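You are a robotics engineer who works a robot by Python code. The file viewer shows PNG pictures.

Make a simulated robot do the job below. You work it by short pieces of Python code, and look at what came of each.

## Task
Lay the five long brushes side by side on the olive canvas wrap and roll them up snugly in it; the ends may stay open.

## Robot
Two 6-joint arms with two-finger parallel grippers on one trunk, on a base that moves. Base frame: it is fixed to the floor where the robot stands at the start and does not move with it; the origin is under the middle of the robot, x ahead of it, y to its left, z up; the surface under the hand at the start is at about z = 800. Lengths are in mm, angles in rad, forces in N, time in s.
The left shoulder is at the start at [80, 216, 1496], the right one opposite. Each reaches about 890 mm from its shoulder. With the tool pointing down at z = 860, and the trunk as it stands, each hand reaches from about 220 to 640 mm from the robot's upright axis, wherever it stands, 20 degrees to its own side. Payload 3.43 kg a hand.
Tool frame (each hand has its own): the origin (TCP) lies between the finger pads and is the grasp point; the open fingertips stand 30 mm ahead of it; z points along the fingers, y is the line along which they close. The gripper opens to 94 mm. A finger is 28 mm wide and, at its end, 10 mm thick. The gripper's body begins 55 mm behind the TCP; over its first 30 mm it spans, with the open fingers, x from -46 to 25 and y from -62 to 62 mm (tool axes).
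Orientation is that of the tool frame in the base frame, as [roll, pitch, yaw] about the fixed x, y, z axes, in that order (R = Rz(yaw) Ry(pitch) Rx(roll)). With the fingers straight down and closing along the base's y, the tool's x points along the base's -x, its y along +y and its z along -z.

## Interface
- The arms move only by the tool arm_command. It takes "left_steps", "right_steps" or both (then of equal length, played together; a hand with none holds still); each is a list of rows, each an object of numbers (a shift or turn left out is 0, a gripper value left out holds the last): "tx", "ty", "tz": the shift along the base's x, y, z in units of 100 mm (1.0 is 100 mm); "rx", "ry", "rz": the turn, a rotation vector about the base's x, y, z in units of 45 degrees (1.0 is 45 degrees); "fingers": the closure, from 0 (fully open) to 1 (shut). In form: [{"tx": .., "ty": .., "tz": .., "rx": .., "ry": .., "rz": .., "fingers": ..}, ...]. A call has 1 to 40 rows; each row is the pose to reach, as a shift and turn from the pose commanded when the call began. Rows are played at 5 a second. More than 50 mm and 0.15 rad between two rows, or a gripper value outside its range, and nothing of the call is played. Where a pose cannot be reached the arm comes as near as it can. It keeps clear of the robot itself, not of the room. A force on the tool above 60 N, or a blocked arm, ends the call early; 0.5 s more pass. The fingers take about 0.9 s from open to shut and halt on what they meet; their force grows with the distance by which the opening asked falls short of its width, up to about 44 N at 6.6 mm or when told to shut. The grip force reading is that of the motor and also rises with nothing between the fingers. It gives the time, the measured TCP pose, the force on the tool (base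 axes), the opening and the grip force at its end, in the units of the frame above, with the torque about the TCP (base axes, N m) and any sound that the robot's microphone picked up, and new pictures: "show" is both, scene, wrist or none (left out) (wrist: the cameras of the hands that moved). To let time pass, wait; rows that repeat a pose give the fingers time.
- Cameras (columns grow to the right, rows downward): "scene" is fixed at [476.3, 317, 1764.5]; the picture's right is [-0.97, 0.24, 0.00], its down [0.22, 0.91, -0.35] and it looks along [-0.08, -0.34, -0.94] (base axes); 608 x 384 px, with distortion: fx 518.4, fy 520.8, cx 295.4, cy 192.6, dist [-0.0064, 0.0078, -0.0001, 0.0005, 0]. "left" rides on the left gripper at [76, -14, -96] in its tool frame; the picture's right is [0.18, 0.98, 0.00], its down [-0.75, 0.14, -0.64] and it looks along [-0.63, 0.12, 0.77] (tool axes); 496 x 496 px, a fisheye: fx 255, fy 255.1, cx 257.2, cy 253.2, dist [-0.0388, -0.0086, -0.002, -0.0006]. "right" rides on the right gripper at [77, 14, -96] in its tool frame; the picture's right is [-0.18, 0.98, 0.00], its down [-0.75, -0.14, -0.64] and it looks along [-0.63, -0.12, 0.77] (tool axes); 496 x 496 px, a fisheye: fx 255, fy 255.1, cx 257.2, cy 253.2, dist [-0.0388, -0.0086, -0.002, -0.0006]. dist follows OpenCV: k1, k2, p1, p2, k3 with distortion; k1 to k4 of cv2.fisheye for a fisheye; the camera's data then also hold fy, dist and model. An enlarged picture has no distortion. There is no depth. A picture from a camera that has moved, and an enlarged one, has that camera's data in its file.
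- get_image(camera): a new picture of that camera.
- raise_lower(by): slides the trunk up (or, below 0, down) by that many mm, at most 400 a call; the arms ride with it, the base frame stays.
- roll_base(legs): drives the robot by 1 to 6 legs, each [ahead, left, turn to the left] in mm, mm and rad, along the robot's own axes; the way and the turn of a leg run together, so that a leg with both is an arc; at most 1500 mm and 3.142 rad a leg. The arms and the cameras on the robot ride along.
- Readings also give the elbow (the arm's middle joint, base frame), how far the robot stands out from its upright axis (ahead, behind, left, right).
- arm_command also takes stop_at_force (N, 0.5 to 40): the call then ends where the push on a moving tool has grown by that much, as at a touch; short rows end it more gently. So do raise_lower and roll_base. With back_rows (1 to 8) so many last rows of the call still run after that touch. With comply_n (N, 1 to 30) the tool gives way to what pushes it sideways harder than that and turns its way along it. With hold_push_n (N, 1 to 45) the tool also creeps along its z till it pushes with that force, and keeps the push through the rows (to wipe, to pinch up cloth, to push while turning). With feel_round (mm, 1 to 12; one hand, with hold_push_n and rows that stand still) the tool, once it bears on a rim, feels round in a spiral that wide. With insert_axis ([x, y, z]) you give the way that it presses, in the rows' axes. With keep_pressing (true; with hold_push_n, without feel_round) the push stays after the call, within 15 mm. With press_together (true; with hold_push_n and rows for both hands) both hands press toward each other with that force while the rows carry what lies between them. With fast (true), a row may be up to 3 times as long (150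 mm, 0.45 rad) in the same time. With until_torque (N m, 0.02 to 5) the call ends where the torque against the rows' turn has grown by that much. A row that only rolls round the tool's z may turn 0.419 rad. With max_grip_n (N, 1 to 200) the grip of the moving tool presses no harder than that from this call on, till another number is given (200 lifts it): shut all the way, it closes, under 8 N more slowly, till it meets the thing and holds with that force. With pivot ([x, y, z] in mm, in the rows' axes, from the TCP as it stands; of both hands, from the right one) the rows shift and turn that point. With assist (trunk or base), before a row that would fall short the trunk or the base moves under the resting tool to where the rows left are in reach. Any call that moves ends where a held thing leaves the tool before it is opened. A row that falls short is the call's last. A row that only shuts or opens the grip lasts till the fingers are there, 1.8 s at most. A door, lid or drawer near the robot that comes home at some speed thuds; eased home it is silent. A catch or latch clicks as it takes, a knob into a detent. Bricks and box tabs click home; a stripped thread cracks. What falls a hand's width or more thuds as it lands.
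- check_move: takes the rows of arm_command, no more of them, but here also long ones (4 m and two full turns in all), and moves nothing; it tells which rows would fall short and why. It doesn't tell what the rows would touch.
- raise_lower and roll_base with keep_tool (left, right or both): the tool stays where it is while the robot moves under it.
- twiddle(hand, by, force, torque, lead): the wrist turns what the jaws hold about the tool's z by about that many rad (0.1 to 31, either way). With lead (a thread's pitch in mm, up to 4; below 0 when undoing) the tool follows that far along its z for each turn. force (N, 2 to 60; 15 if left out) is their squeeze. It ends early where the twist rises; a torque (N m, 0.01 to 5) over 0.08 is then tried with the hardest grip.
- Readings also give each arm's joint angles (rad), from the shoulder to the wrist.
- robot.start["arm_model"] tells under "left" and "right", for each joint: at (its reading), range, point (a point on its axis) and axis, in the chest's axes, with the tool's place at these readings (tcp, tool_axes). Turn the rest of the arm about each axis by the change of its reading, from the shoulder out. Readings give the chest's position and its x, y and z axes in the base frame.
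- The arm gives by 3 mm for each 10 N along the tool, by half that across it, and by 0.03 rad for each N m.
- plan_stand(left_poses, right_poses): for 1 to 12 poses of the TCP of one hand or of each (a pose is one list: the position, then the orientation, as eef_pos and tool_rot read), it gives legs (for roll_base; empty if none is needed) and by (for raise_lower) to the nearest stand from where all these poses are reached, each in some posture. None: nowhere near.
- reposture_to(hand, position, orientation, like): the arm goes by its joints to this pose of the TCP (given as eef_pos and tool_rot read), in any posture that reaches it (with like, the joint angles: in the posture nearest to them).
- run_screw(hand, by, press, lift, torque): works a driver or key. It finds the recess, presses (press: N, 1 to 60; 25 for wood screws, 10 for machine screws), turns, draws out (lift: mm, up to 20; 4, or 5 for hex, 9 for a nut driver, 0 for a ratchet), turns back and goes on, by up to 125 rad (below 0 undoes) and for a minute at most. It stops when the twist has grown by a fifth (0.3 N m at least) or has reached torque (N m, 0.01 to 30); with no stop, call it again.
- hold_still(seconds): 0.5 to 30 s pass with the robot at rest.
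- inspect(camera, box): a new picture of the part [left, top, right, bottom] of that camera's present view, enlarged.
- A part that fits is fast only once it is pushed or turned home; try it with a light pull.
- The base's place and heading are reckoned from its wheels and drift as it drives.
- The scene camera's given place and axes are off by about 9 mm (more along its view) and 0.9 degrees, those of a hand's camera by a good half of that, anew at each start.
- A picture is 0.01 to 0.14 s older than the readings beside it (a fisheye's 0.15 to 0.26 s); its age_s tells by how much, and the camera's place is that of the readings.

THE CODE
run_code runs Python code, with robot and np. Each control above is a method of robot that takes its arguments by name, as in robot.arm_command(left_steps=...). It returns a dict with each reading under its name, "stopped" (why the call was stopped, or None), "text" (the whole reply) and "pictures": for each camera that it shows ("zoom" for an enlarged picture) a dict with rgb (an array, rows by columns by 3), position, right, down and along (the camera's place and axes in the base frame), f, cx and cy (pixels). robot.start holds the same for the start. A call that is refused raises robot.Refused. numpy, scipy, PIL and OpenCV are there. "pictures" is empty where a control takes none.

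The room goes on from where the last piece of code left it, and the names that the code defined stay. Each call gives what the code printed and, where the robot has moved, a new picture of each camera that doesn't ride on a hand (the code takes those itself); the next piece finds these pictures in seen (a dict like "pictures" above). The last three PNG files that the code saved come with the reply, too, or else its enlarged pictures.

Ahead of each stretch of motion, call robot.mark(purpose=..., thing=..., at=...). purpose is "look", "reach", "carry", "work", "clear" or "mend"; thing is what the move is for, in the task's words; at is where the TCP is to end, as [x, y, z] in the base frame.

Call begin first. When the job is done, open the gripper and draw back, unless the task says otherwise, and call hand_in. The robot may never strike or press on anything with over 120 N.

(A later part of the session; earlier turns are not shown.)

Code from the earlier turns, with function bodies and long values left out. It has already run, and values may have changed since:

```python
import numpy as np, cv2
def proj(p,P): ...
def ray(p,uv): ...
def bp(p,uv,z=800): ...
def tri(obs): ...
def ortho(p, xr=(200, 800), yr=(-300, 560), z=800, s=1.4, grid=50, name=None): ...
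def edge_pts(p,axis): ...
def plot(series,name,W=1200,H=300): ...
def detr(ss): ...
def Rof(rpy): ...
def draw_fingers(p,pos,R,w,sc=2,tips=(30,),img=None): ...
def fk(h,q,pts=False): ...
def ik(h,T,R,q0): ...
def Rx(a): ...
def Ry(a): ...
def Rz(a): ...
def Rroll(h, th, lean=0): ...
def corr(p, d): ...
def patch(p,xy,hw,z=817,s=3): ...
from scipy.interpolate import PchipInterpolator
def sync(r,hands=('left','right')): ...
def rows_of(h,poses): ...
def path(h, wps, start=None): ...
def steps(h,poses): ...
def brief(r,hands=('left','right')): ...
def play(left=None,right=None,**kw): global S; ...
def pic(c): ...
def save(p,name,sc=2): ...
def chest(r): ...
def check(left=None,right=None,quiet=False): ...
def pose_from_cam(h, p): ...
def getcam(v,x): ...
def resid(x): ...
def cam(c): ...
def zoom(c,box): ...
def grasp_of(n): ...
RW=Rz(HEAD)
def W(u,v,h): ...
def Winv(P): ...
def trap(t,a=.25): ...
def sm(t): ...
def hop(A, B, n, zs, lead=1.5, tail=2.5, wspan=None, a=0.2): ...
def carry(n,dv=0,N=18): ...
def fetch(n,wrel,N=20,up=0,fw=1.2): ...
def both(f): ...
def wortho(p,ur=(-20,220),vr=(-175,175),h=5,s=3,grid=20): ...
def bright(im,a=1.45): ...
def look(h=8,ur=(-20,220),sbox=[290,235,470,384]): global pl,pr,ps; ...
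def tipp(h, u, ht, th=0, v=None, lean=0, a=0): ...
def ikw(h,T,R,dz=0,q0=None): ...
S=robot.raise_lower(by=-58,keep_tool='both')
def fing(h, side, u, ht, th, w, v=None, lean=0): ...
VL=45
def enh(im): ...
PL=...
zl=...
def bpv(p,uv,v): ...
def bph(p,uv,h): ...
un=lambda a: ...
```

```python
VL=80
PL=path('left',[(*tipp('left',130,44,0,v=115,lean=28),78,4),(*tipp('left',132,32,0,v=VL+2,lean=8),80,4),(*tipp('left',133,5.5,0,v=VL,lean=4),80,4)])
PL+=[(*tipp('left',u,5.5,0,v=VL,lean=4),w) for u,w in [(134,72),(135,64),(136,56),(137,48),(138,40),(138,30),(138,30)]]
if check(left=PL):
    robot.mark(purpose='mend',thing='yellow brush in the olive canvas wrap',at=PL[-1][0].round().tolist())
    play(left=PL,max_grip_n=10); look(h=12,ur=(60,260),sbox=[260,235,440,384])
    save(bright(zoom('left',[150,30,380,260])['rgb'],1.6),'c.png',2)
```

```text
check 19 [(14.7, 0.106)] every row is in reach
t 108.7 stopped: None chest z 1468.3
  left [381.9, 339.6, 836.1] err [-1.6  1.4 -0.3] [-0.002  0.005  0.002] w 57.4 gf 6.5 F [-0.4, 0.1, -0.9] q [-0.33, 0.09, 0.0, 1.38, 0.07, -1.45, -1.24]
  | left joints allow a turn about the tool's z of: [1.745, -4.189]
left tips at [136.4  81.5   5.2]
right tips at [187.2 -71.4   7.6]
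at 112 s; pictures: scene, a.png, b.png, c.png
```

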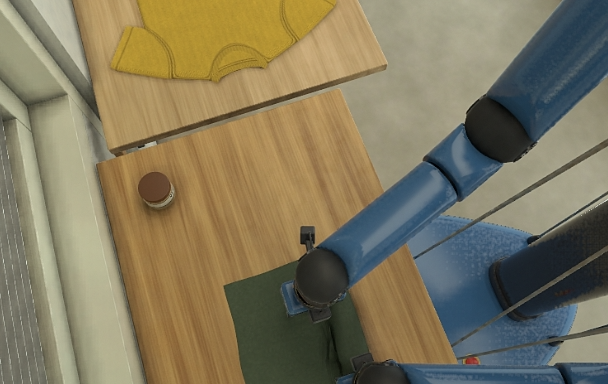

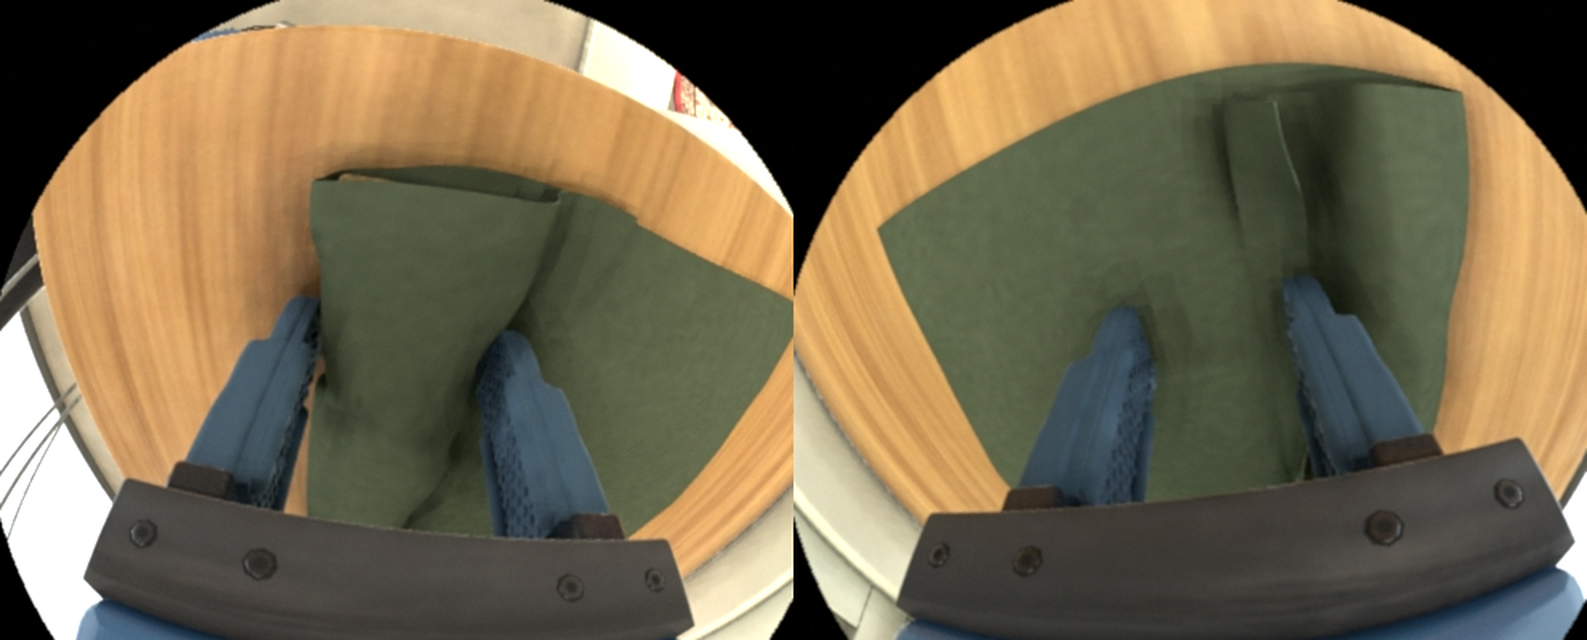

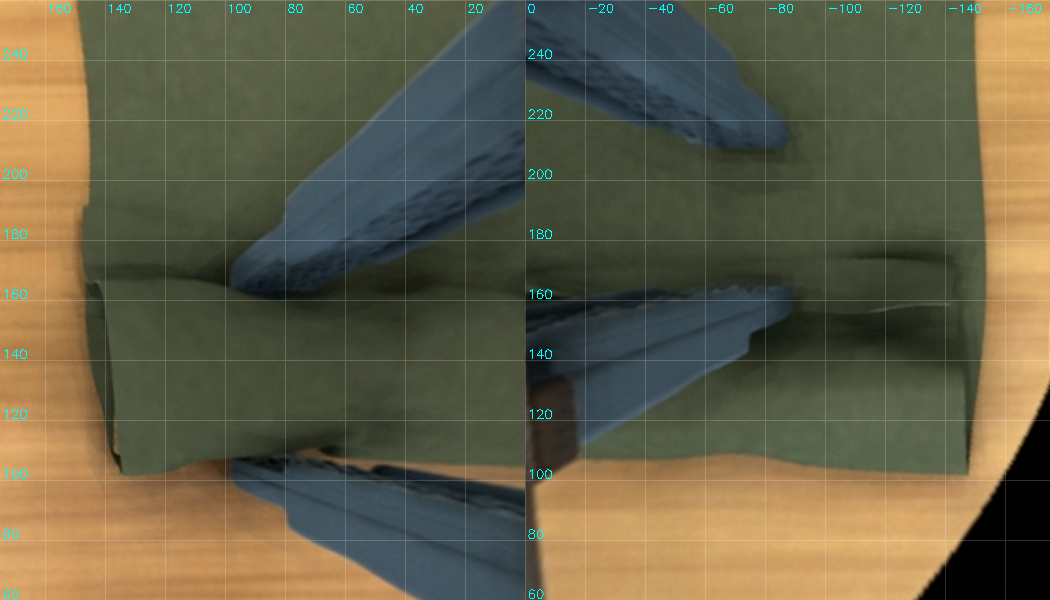

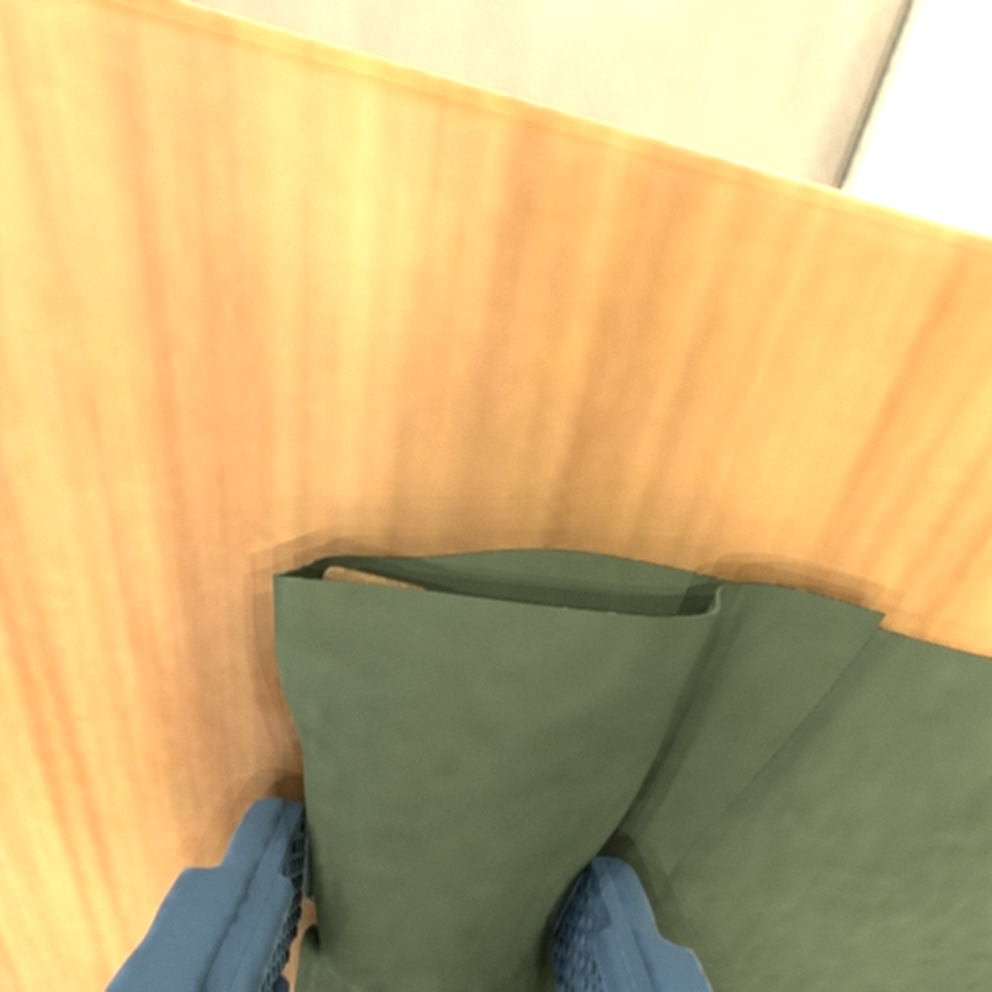

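```python
c0,Rc=chest(S)
for h,v in (('left',80),('right',-25)):
    for u in (80,95,110):
        out=[]
        for th in (-55,-45,35,45,50,55):
            q,e=ikw(h,*tipp(h,u,36,th,v=v,lean=5,a=8)); out.append(f'{th}:{e:.0f}/{q[3]:.2f}/{q[5]:.2f}')
        print(h,'u',u,out)
```

```text
left u 80 ['-55:0/1.61/-0.62', '-45:0/1.70/-0.70', '35:0/1.08/-1.91', '45:0/0.78/-1.93', '50:0/0.54/-1.90', '55:6/0.22/-1.79']
left u 95 ['-55:0/1.59/-0.58', '-45:0/1.67/-0.69', '35:0/1.00/-1.89', '45:0/0.66/-1.89', '50:1/0.22/-1.74', '55:14/0.22/-1.78']
left u 110 ['-55:0/1.57/-0.55', '-45:0/1.65/-0.67', '35:0/0.92/-1.87', '45:0/0.48/-1.81', '50:9/0.22/-1.73', '55:22/0.22/-1.77']
right u 80 ['-55:0/1.56/-0.75', '-45:0/1.64/-0.81', '35:0/1.00/-1.87', '45:0/0.67/-1.87', '50:0/0.22/-1.72', '55:13/0.22/-1.76']
right u 95 ['-55:0/1.54/-0.71', '-45:0/1.62/-0.78', '35:0/0.92/-1.84', '45:0/0.51/-1.80', '50:7/0.22/-1.71', '55:20/0.22/-1.75']
right u 110 ['-55:0/1.52/-0.68', '-45:0/1.60/-0.76', '35:0/0.83/-1.81', '45:2/0.22/-1.66', '50:15/0.22/-1.70', '55:28/0.22/-1.74']
at 112 s; pictures: none, as the robot has not moved
```

```python
VR=-28
PR=path('right',[(*tipp('right',188,30,-4,v=-69,lean=1),52,2),(*tipp('right',162,42,-2,v=-50,lean=3),70,3),(*tipp('right',136,33,0,v=VR,lean=5),74,3),(*tipp('right',134,5,0,v=VR,lean=5),74,4)])
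if check(right=PR):
    robot.mark(purpose='reach',thing='brushes in the olive canvas wrap',at=PR[-1][0].round().tolist())
    play(right=PR+PR[-1:]); look(h=10,ur=(60,260),sbox=[260,235,440,384])
```

```text
check 12 [(13.6, 0.02)] every row is in reach
t 118.4 stopped: None chest z 1468.3
  right [385.1, 225.1, 836.7] err [-2.8 -0.4  0.8] [ 0.001 -0.002 -0.002] w 73.3 gf 0.1 F [-1.1, -0.2, -0.4] q [-0.43, 0.11, 0.0, 1.35, 0.08, -1.42, -1.15]
  | right joints allow a turn about the tool's z of: [4.014, -1.745]
left tips at [136.4  81.7   5.3]
right tips at [131.2 -28.2   5.8]
at 118 s; pictures: scene, a.png, b.png, c.png
```

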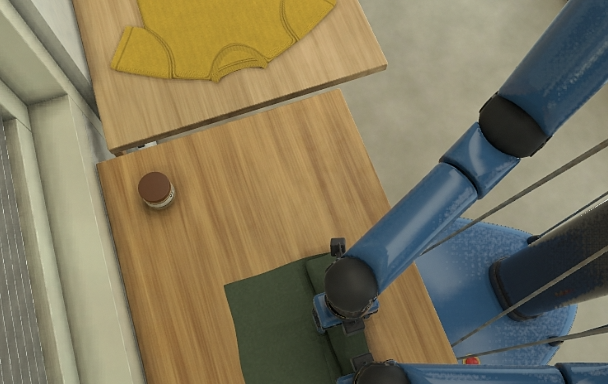

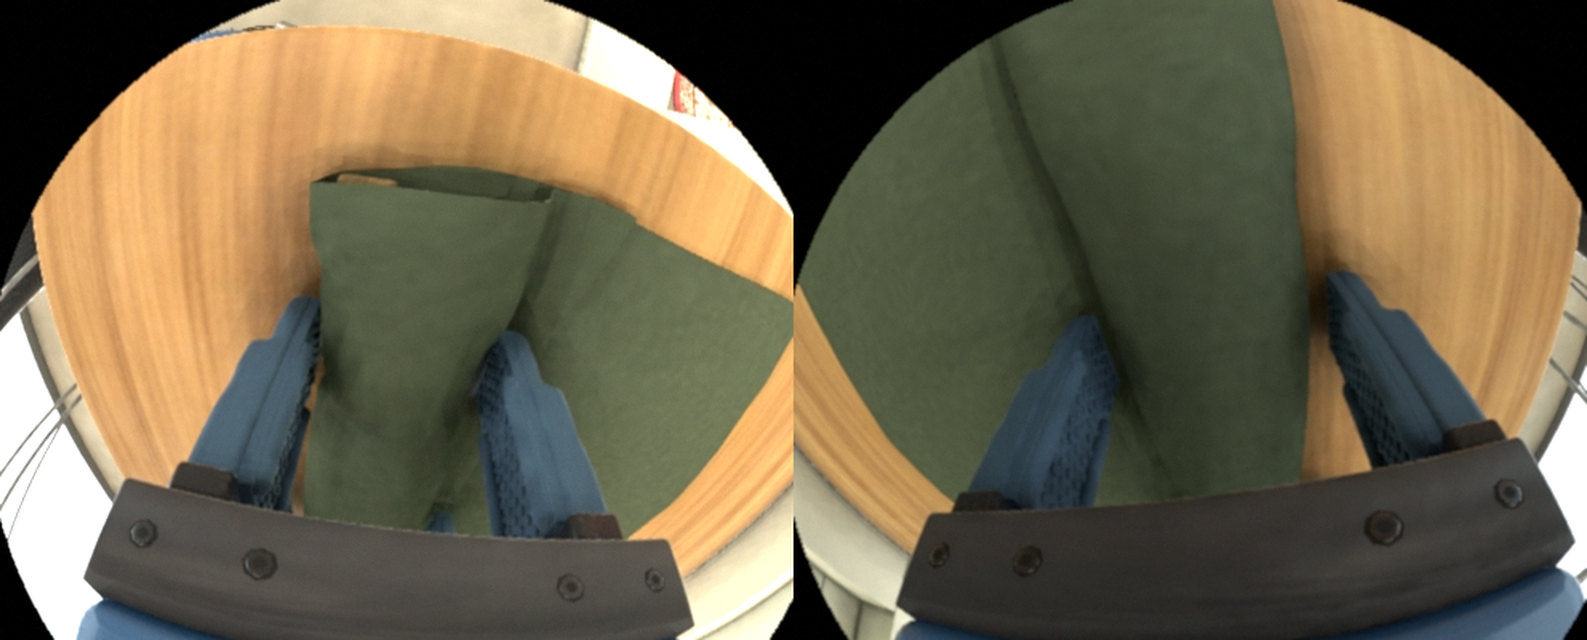

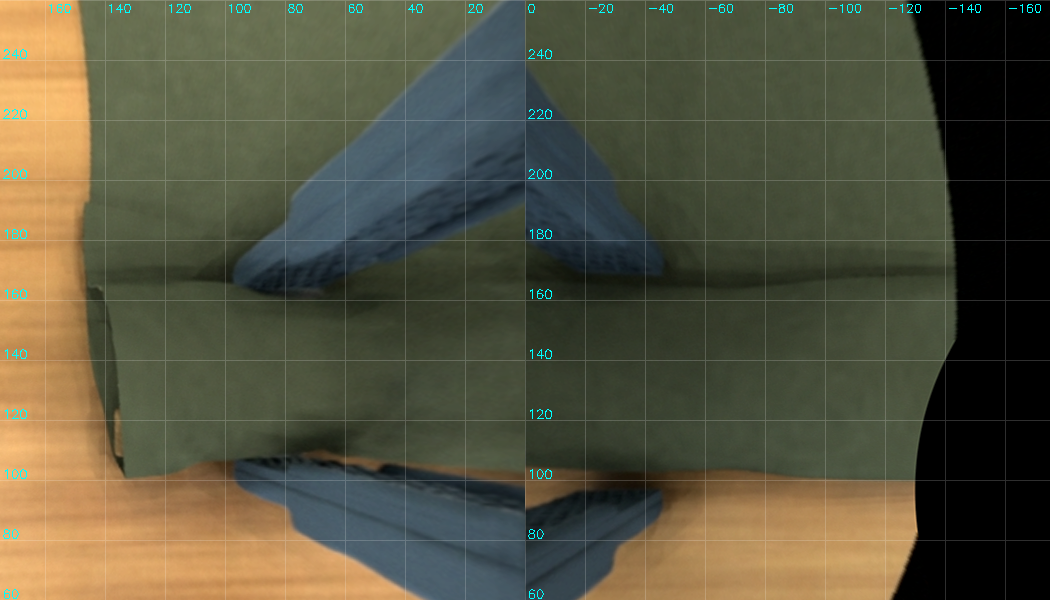

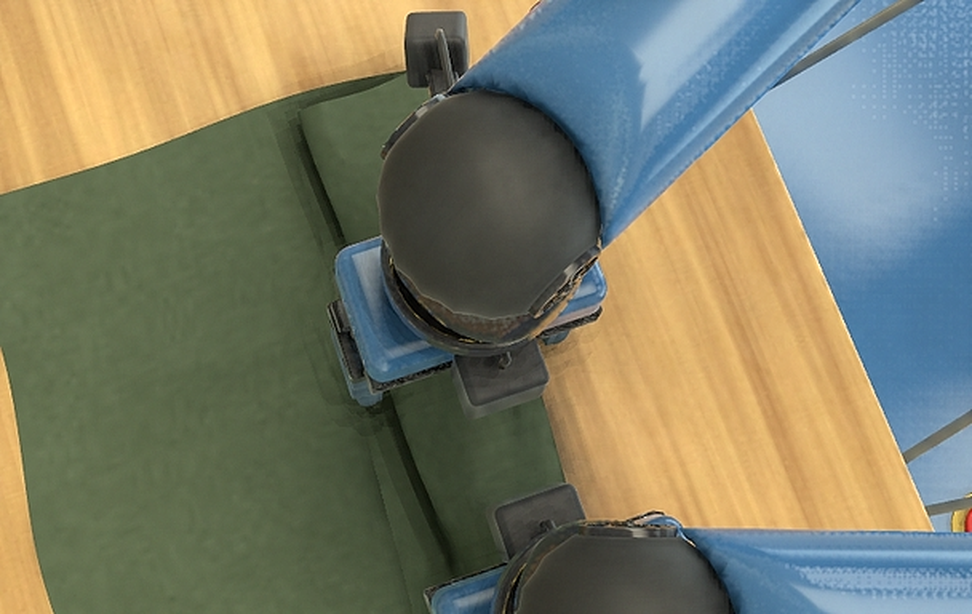

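```python
PL=[(*tipp('left',u,ht,th,v=VL,lean=4),20) for u,ht,th in [(138,8,2),(138,12,6),(138,15,10),(138,16,12),(138,16,12),(138,16,12)]]
if check(left=PL):
    robot.mark(purpose='work',thing='brushes in the olive canvas wrap',at=PL[-1][0].round().tolist())
    play(left=PL,max_grip_n=15); look(h=16,ur=(60,260),sbox=[260,235,440,384])
    save(bright(zoom('left',[150,30,380,260])['rgb'],1.6),'c.png',2)
```

```text
check 6 [(4.4, 0.07)] every row is in reach
t 119.7 stopped: None chest z 1468.3
  left [388.3, 339.9, 845.3] err [-1.4  1.2 -1. ] [ 0.003 -0.003  0.003] w 56.0 gf 13.5 F [0.2, -0.7, -1.4] q [-0.3, 0.22, 0.0, 1.23, 0.13, -1.62, -1.27]
  | left joints allow a turn about the tool's z of: [1.745, -4.189]
left tips at [136.8  81.4  15. ]
right tips at [131.3 -28.1   5.9]
at 122 s; pictures: scene, a.png, b.png, c.png
```

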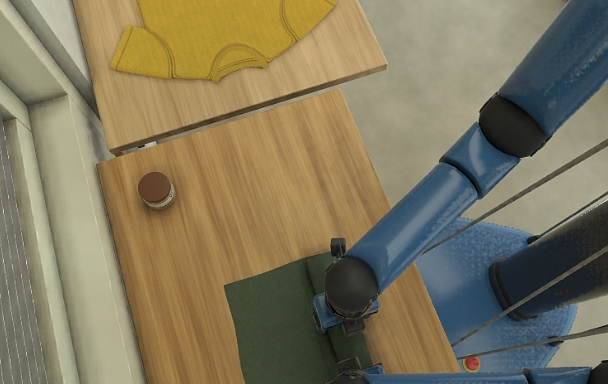

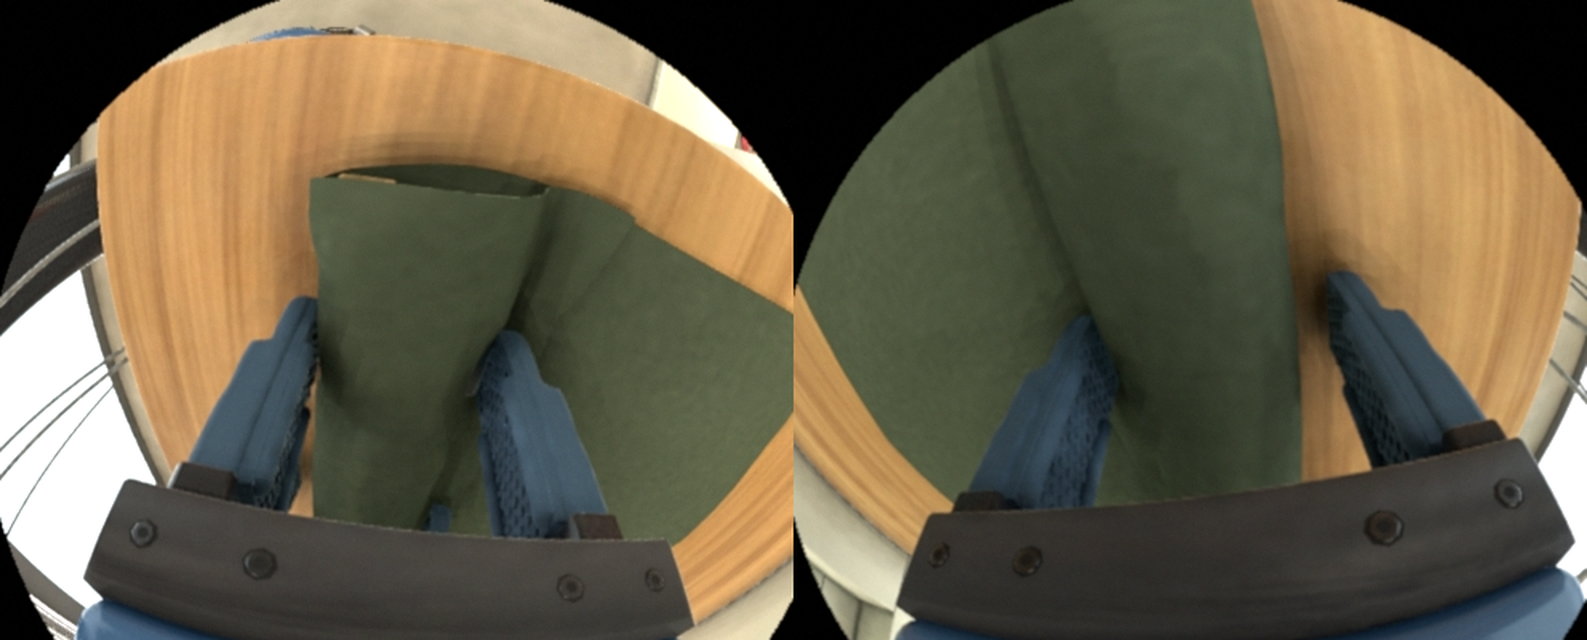

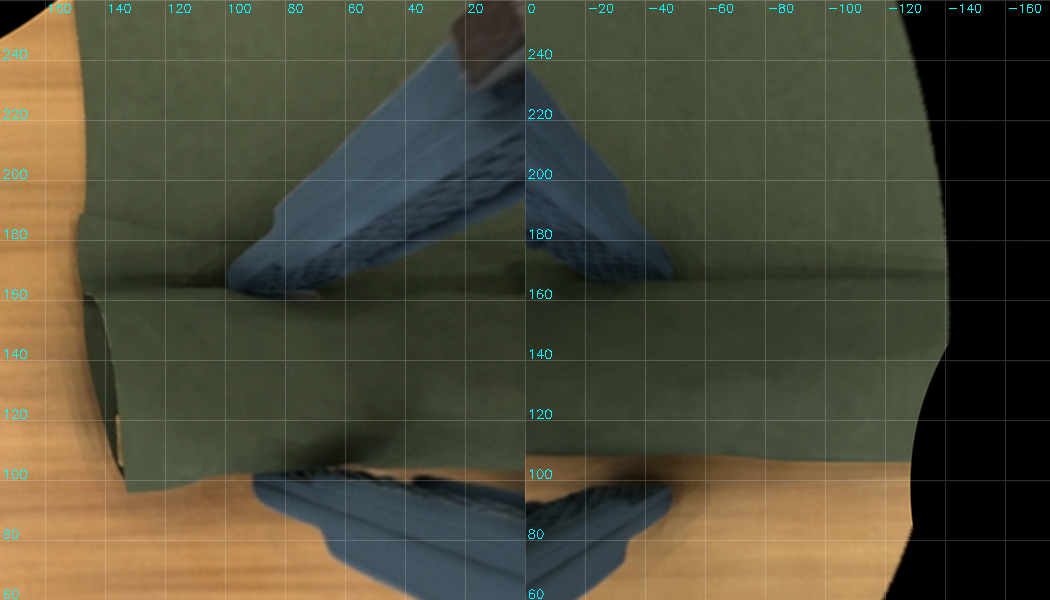

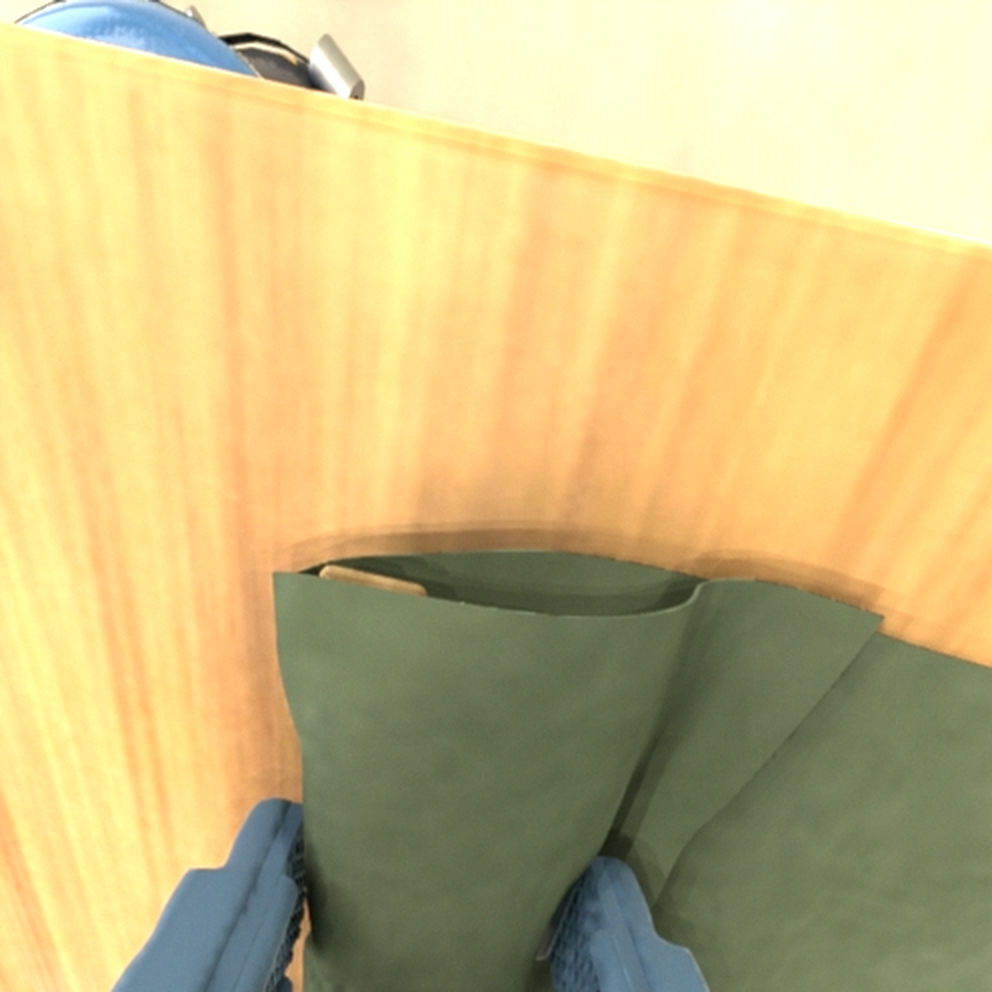

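```python
def lerp(k,t): 
    k=np.array(k,float); return PchipInterpolator(np.linspace(0,1,len(k)),k)(t)
N=12; PL=[];PR=[]
for i in range(1,N+1):
    t=float(trap(i/N,.2))
    uL,hL,thL=lerp([(138,16,12),(124,26,23),(106,34,35),(84,40,46)],t)
    PL.append((*tipp('left',uL,hL,thL,v=VL,lean=4),20))
    n=np.array([np.sin(np.radians(thL)),np.cos(np.radians(thL))]); Cc=np.array([uL,hL])+7*n
    thR,aR,wR,du=lerp([(0,17,74,-5),(-15,14,74,-3),(-30,17,62,-1),(-44,25,44,0)],t)
    PR.append((*tipp('right',Cc[0]+du,Cc[1],thR,v=VR,lean=5,a=aR),wR))
def corners(h,pose):
    T,R,w=pose; c=np.array([[sx*14,sy*(w/2+d),z] for sx in(-1,1) for sy in(-1,1) for d,z in((0,30),(7,30),(11,25),(18,10))]+[[sx,sy*62,-55] for sx in(-46,25) for sy in(-1,1)])
    return Winv(T+c@R.T)
def low(h,P): return [round(float(corners(h,p)[:,2].min()),1) for p in P]
print(low('left',PL),low('right',PR))
if min(low('left',PL)+low('right',PR))>1.5 and check(left=PL,right=PR):
    robot.mark(purpose='work',thing='brushes in the olive canvas wrap',at=PL[-1][0].round().tolist())
    play(left=PL+PL[-1:],right=PR+PR[-1:]); look(h=30,ur=(20,220),sbox=[260,235,440,384])
```

```text
[12.0, 13.5, 15.7, 17.7, 19.5, 21.2, 22.6, 24.0, 25.2, 26.3, 26.9, 27.1] [5.0, 5.8, 6.5, 6.6, 6.0, 5.4, 5.1, 5.0, 5.0, 5.3, 5.7, 5.9]
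check 12 [(5.5, 0.066), (5.9, 0.083)] every row is in reach
t 128.6 stopped: None chest z 1468.3
  left [348.8, 337.5, 860.8] err [-2.3  1.7 -1. ] [0.003 0.003 0.001] w 56.0 gf 13.3 F [0.5, -0.2, -0.1] q [-0.26, 0.55, 0.0, 0.55, 0.26, -1.87, -1.31]
  right [338.1, 224.8, 849.6] err [-1.4  0.7  0.2] [ 0.002 -0.004 -0.007] w 46.0 gf 0.1 F [-0.4, 0.3, 0.1] q [-0.79, -0.28, 0.0, 1.6, -0.66, -0.78, -0.46]
  | left joints allow a turn about the tool's z of: [1.571, -4.189]
  | right joints allow a turn about the tool's z of: [3.491, -2.443]
left tips at [81.8 81.9 39.1]
right tips at [105.1 -25.1  27.2]
at 129 s; pictures: scene, a.png, b.png, c.png
```

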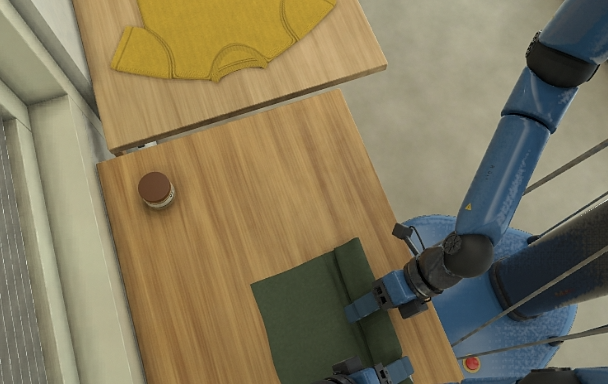

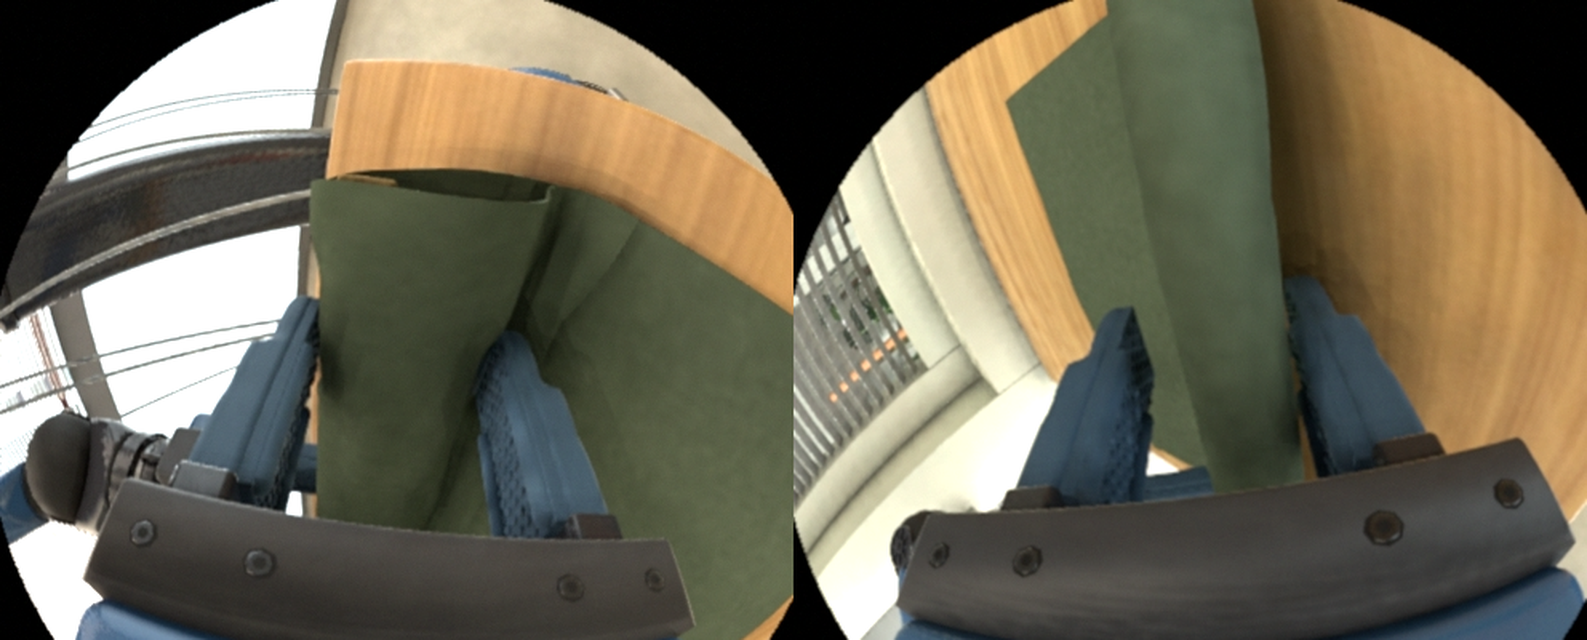

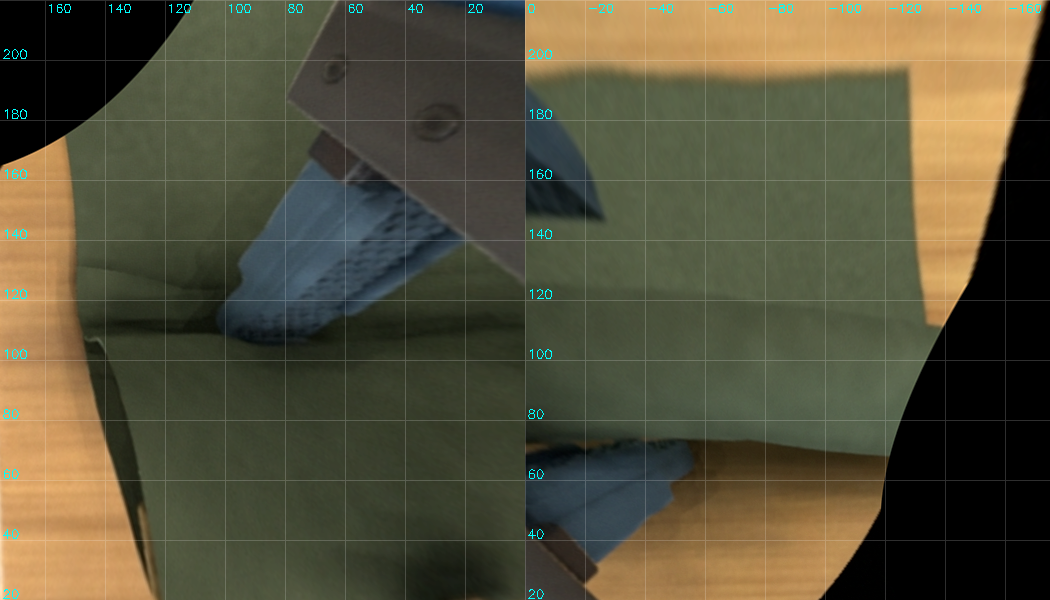

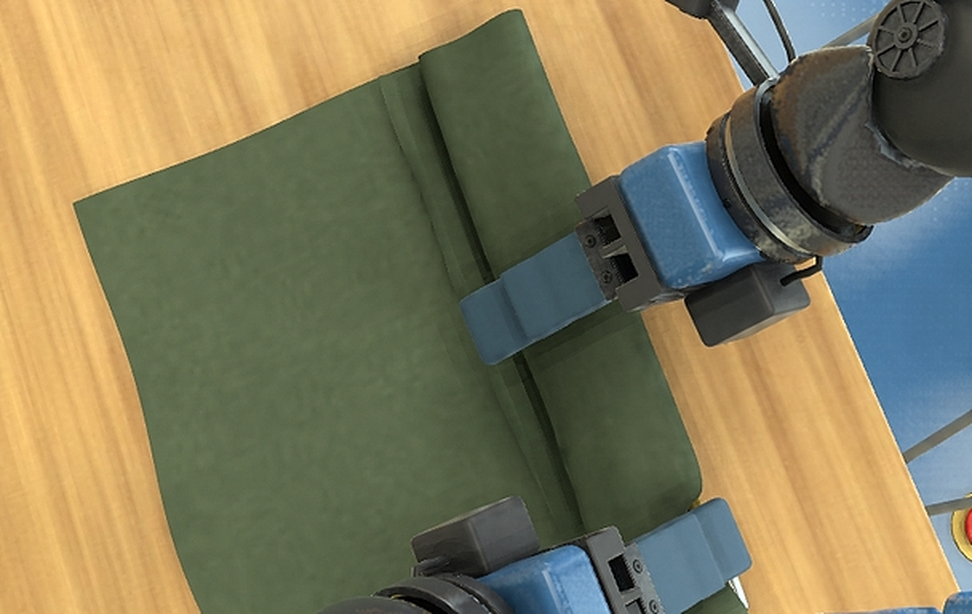

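```python
save(bright(zoom('scene',[345,335,420,384])['rgb'],1.5),'a.png',2)
save(bright(zoom('right',[170,130,360,320])['rgb'],1.7),'b.png',2)
save(bright(zoom('left',[170,90,370,290])['rgb'],1.9),'c.png',2)
```

```text
at 132 s; pictures: a.png, b.png, c.png
```

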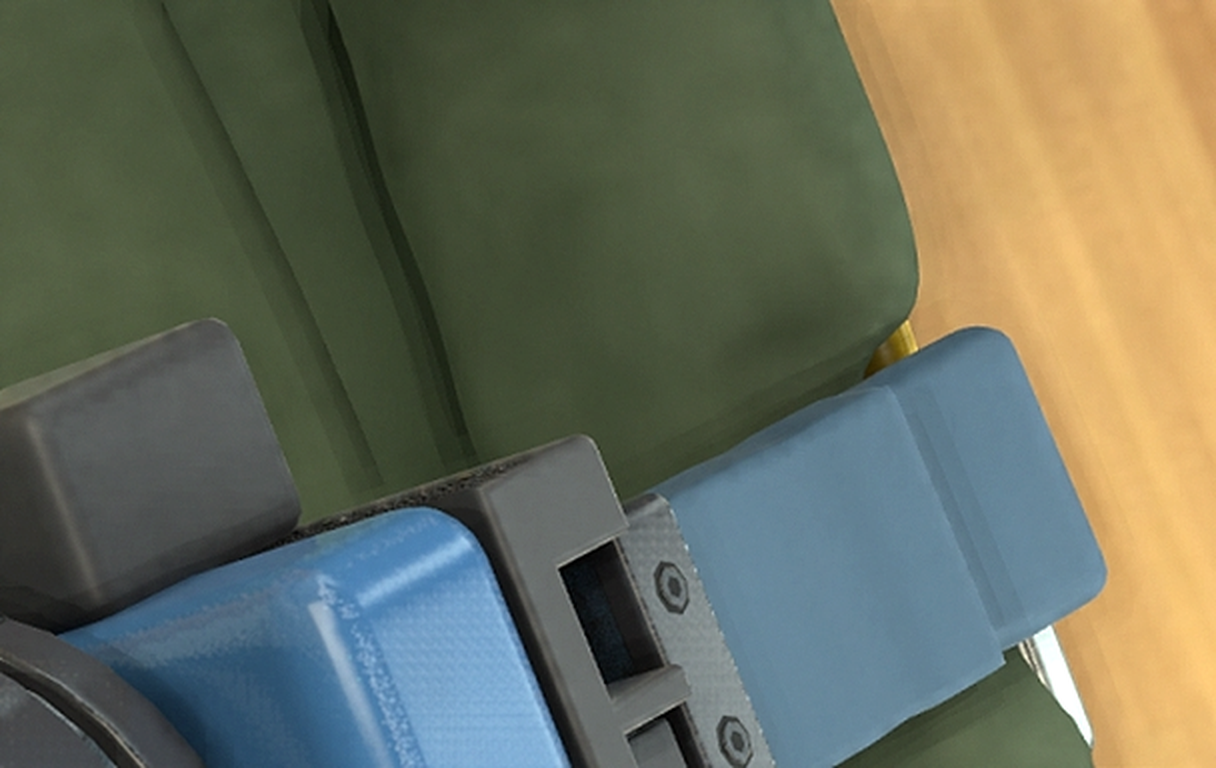

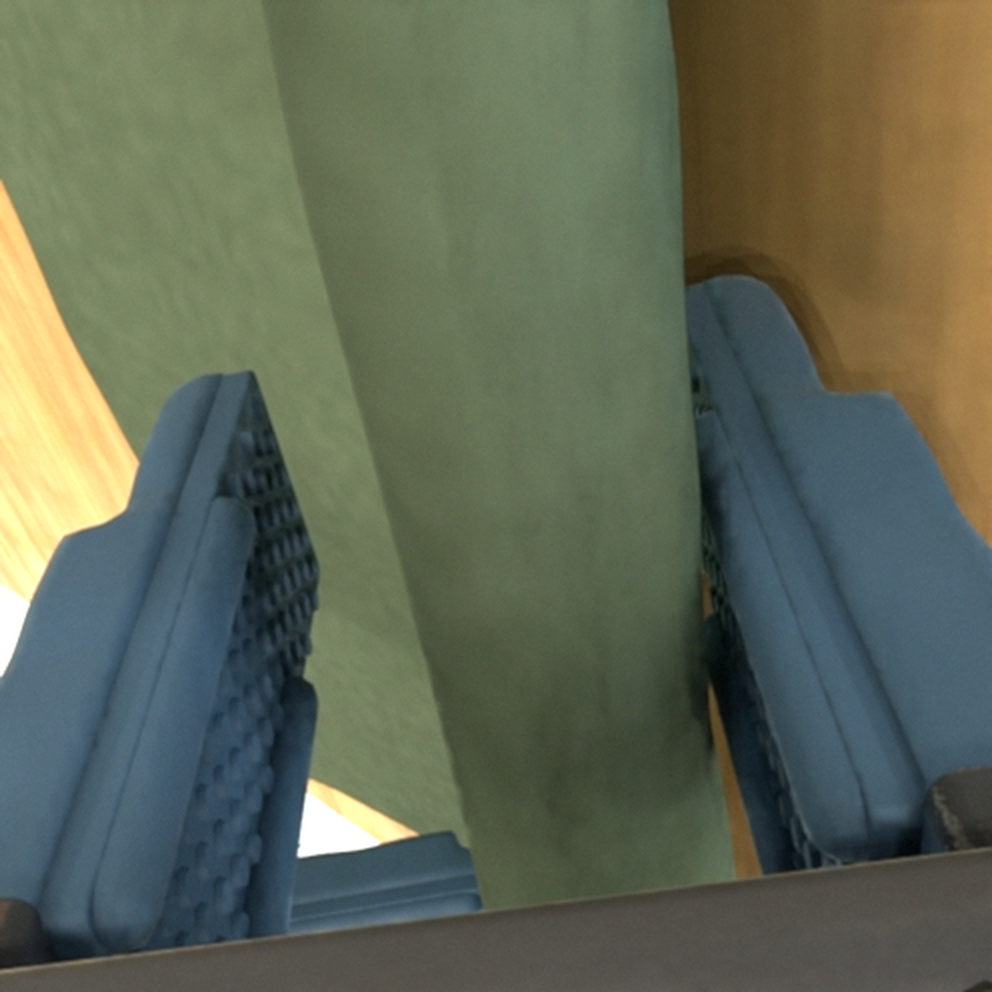

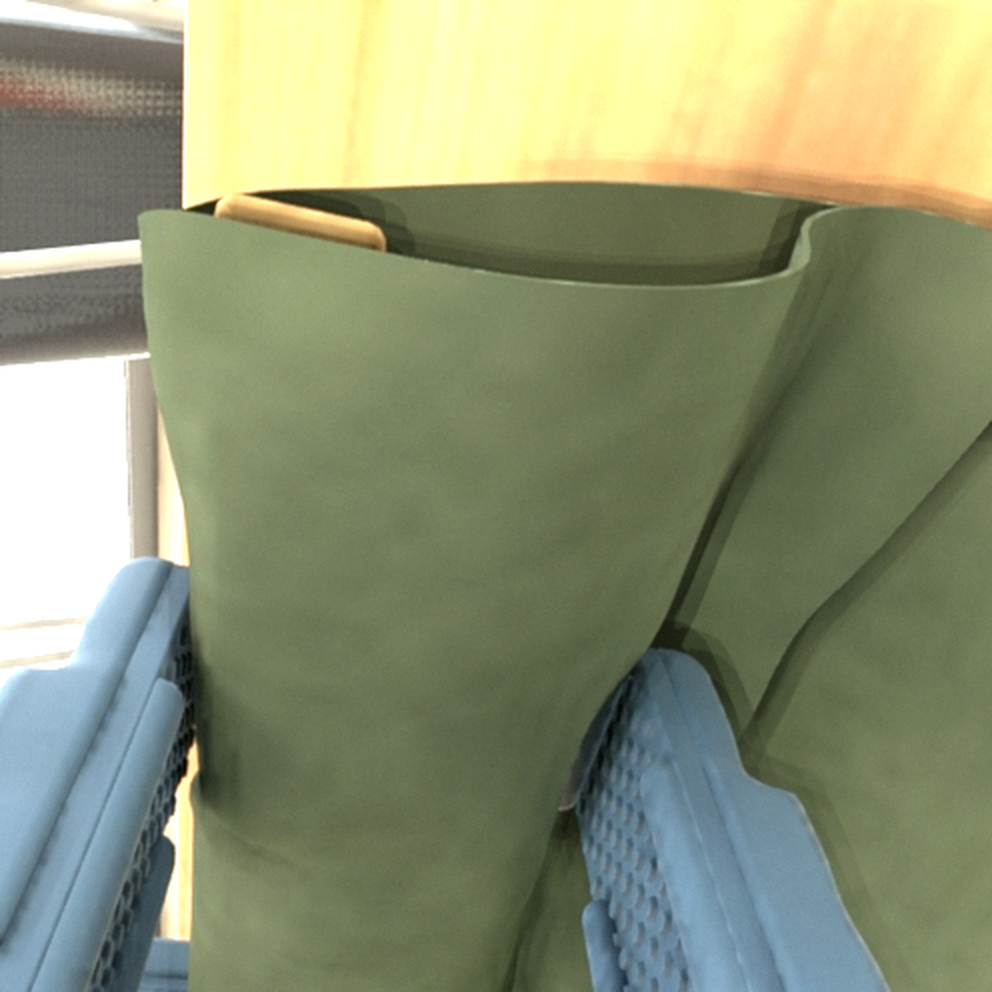

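```python
ps=zoom('scene',[260,235,440,384])
save(np.vstack([wortho(ps,(30,170),(-175,110),h=50,s=3.6,grid=10),wortho(ps,(30,170),(-175,110),h=22,s=3.6,grid=10)]),'a.png',1)
print(Winv(ps['position']))
```

```text
[231.66388768  51.47162554 952.97683237]
at 134 s; pictures: a.png
```

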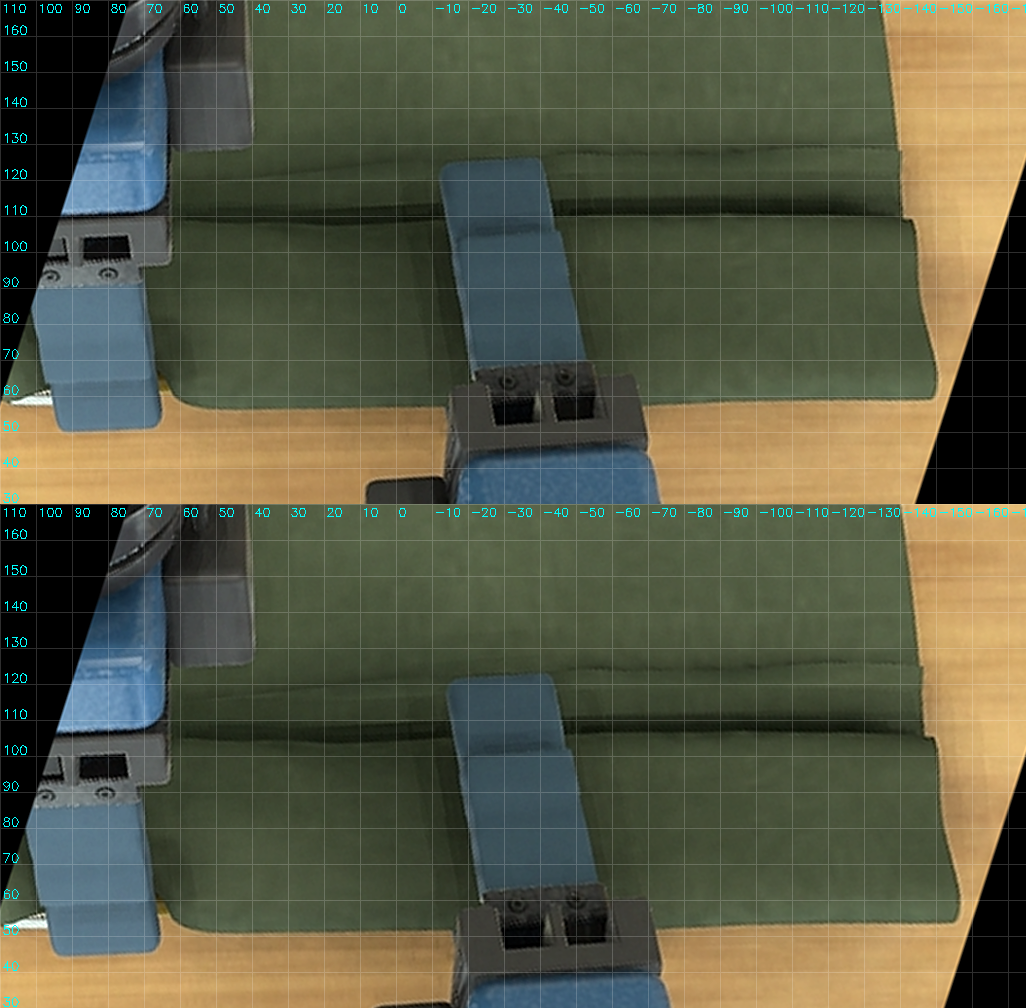

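```python
Cc=np.array([84,40])+7*np.array([np.sin(np.radians(46)),np.cos(np.radians(46))]); print(Cc)
PR=[(*tipp('right',Cc[0]+dn*.72,Cc[1]+dn*.69,-44,v=VR,lean=5,a=a),w) for a,w,dn in [(29,43,0.5),(33,38,0.5),(36,33,0),(37,27,-1),(37,15,-1.5),(37,10,-1.5),(37,10,-1.5)]]
print(low('right',PR))
if check(right=PR):
    play(right=PR,max_grip_n=10); look(h=30,ur=(20,220),sbox=[260,235,440,384])
```

```text
[89.0353786  44.86260859]
[3.8, 2.6, 1.9, 2.5, 6.4, 8.1, 8.1]
check 7 [(4.0, 0.0)] every row is in reach
t 138.8 stopped: None chest z 1468.3
  right [345.9, 226.1, 840.1] err [-0.7  0.5  0.3] [-0.001  0.002 -0.003] w 29.6 gf 12.0 F [0.0, -1.1, -0.3] q [-0.77, -0.26, 0.0, 1.55, -0.66, -0.75, -0.47]
  | right joints allow a turn about the tool's z of: [3.491, -2.443]
left tips at [82.8 80.9 39.7]
right tips at [112.9 -24.3  17.6]
at 139 s; pictures: scene, a.png, b.png, c.png
```

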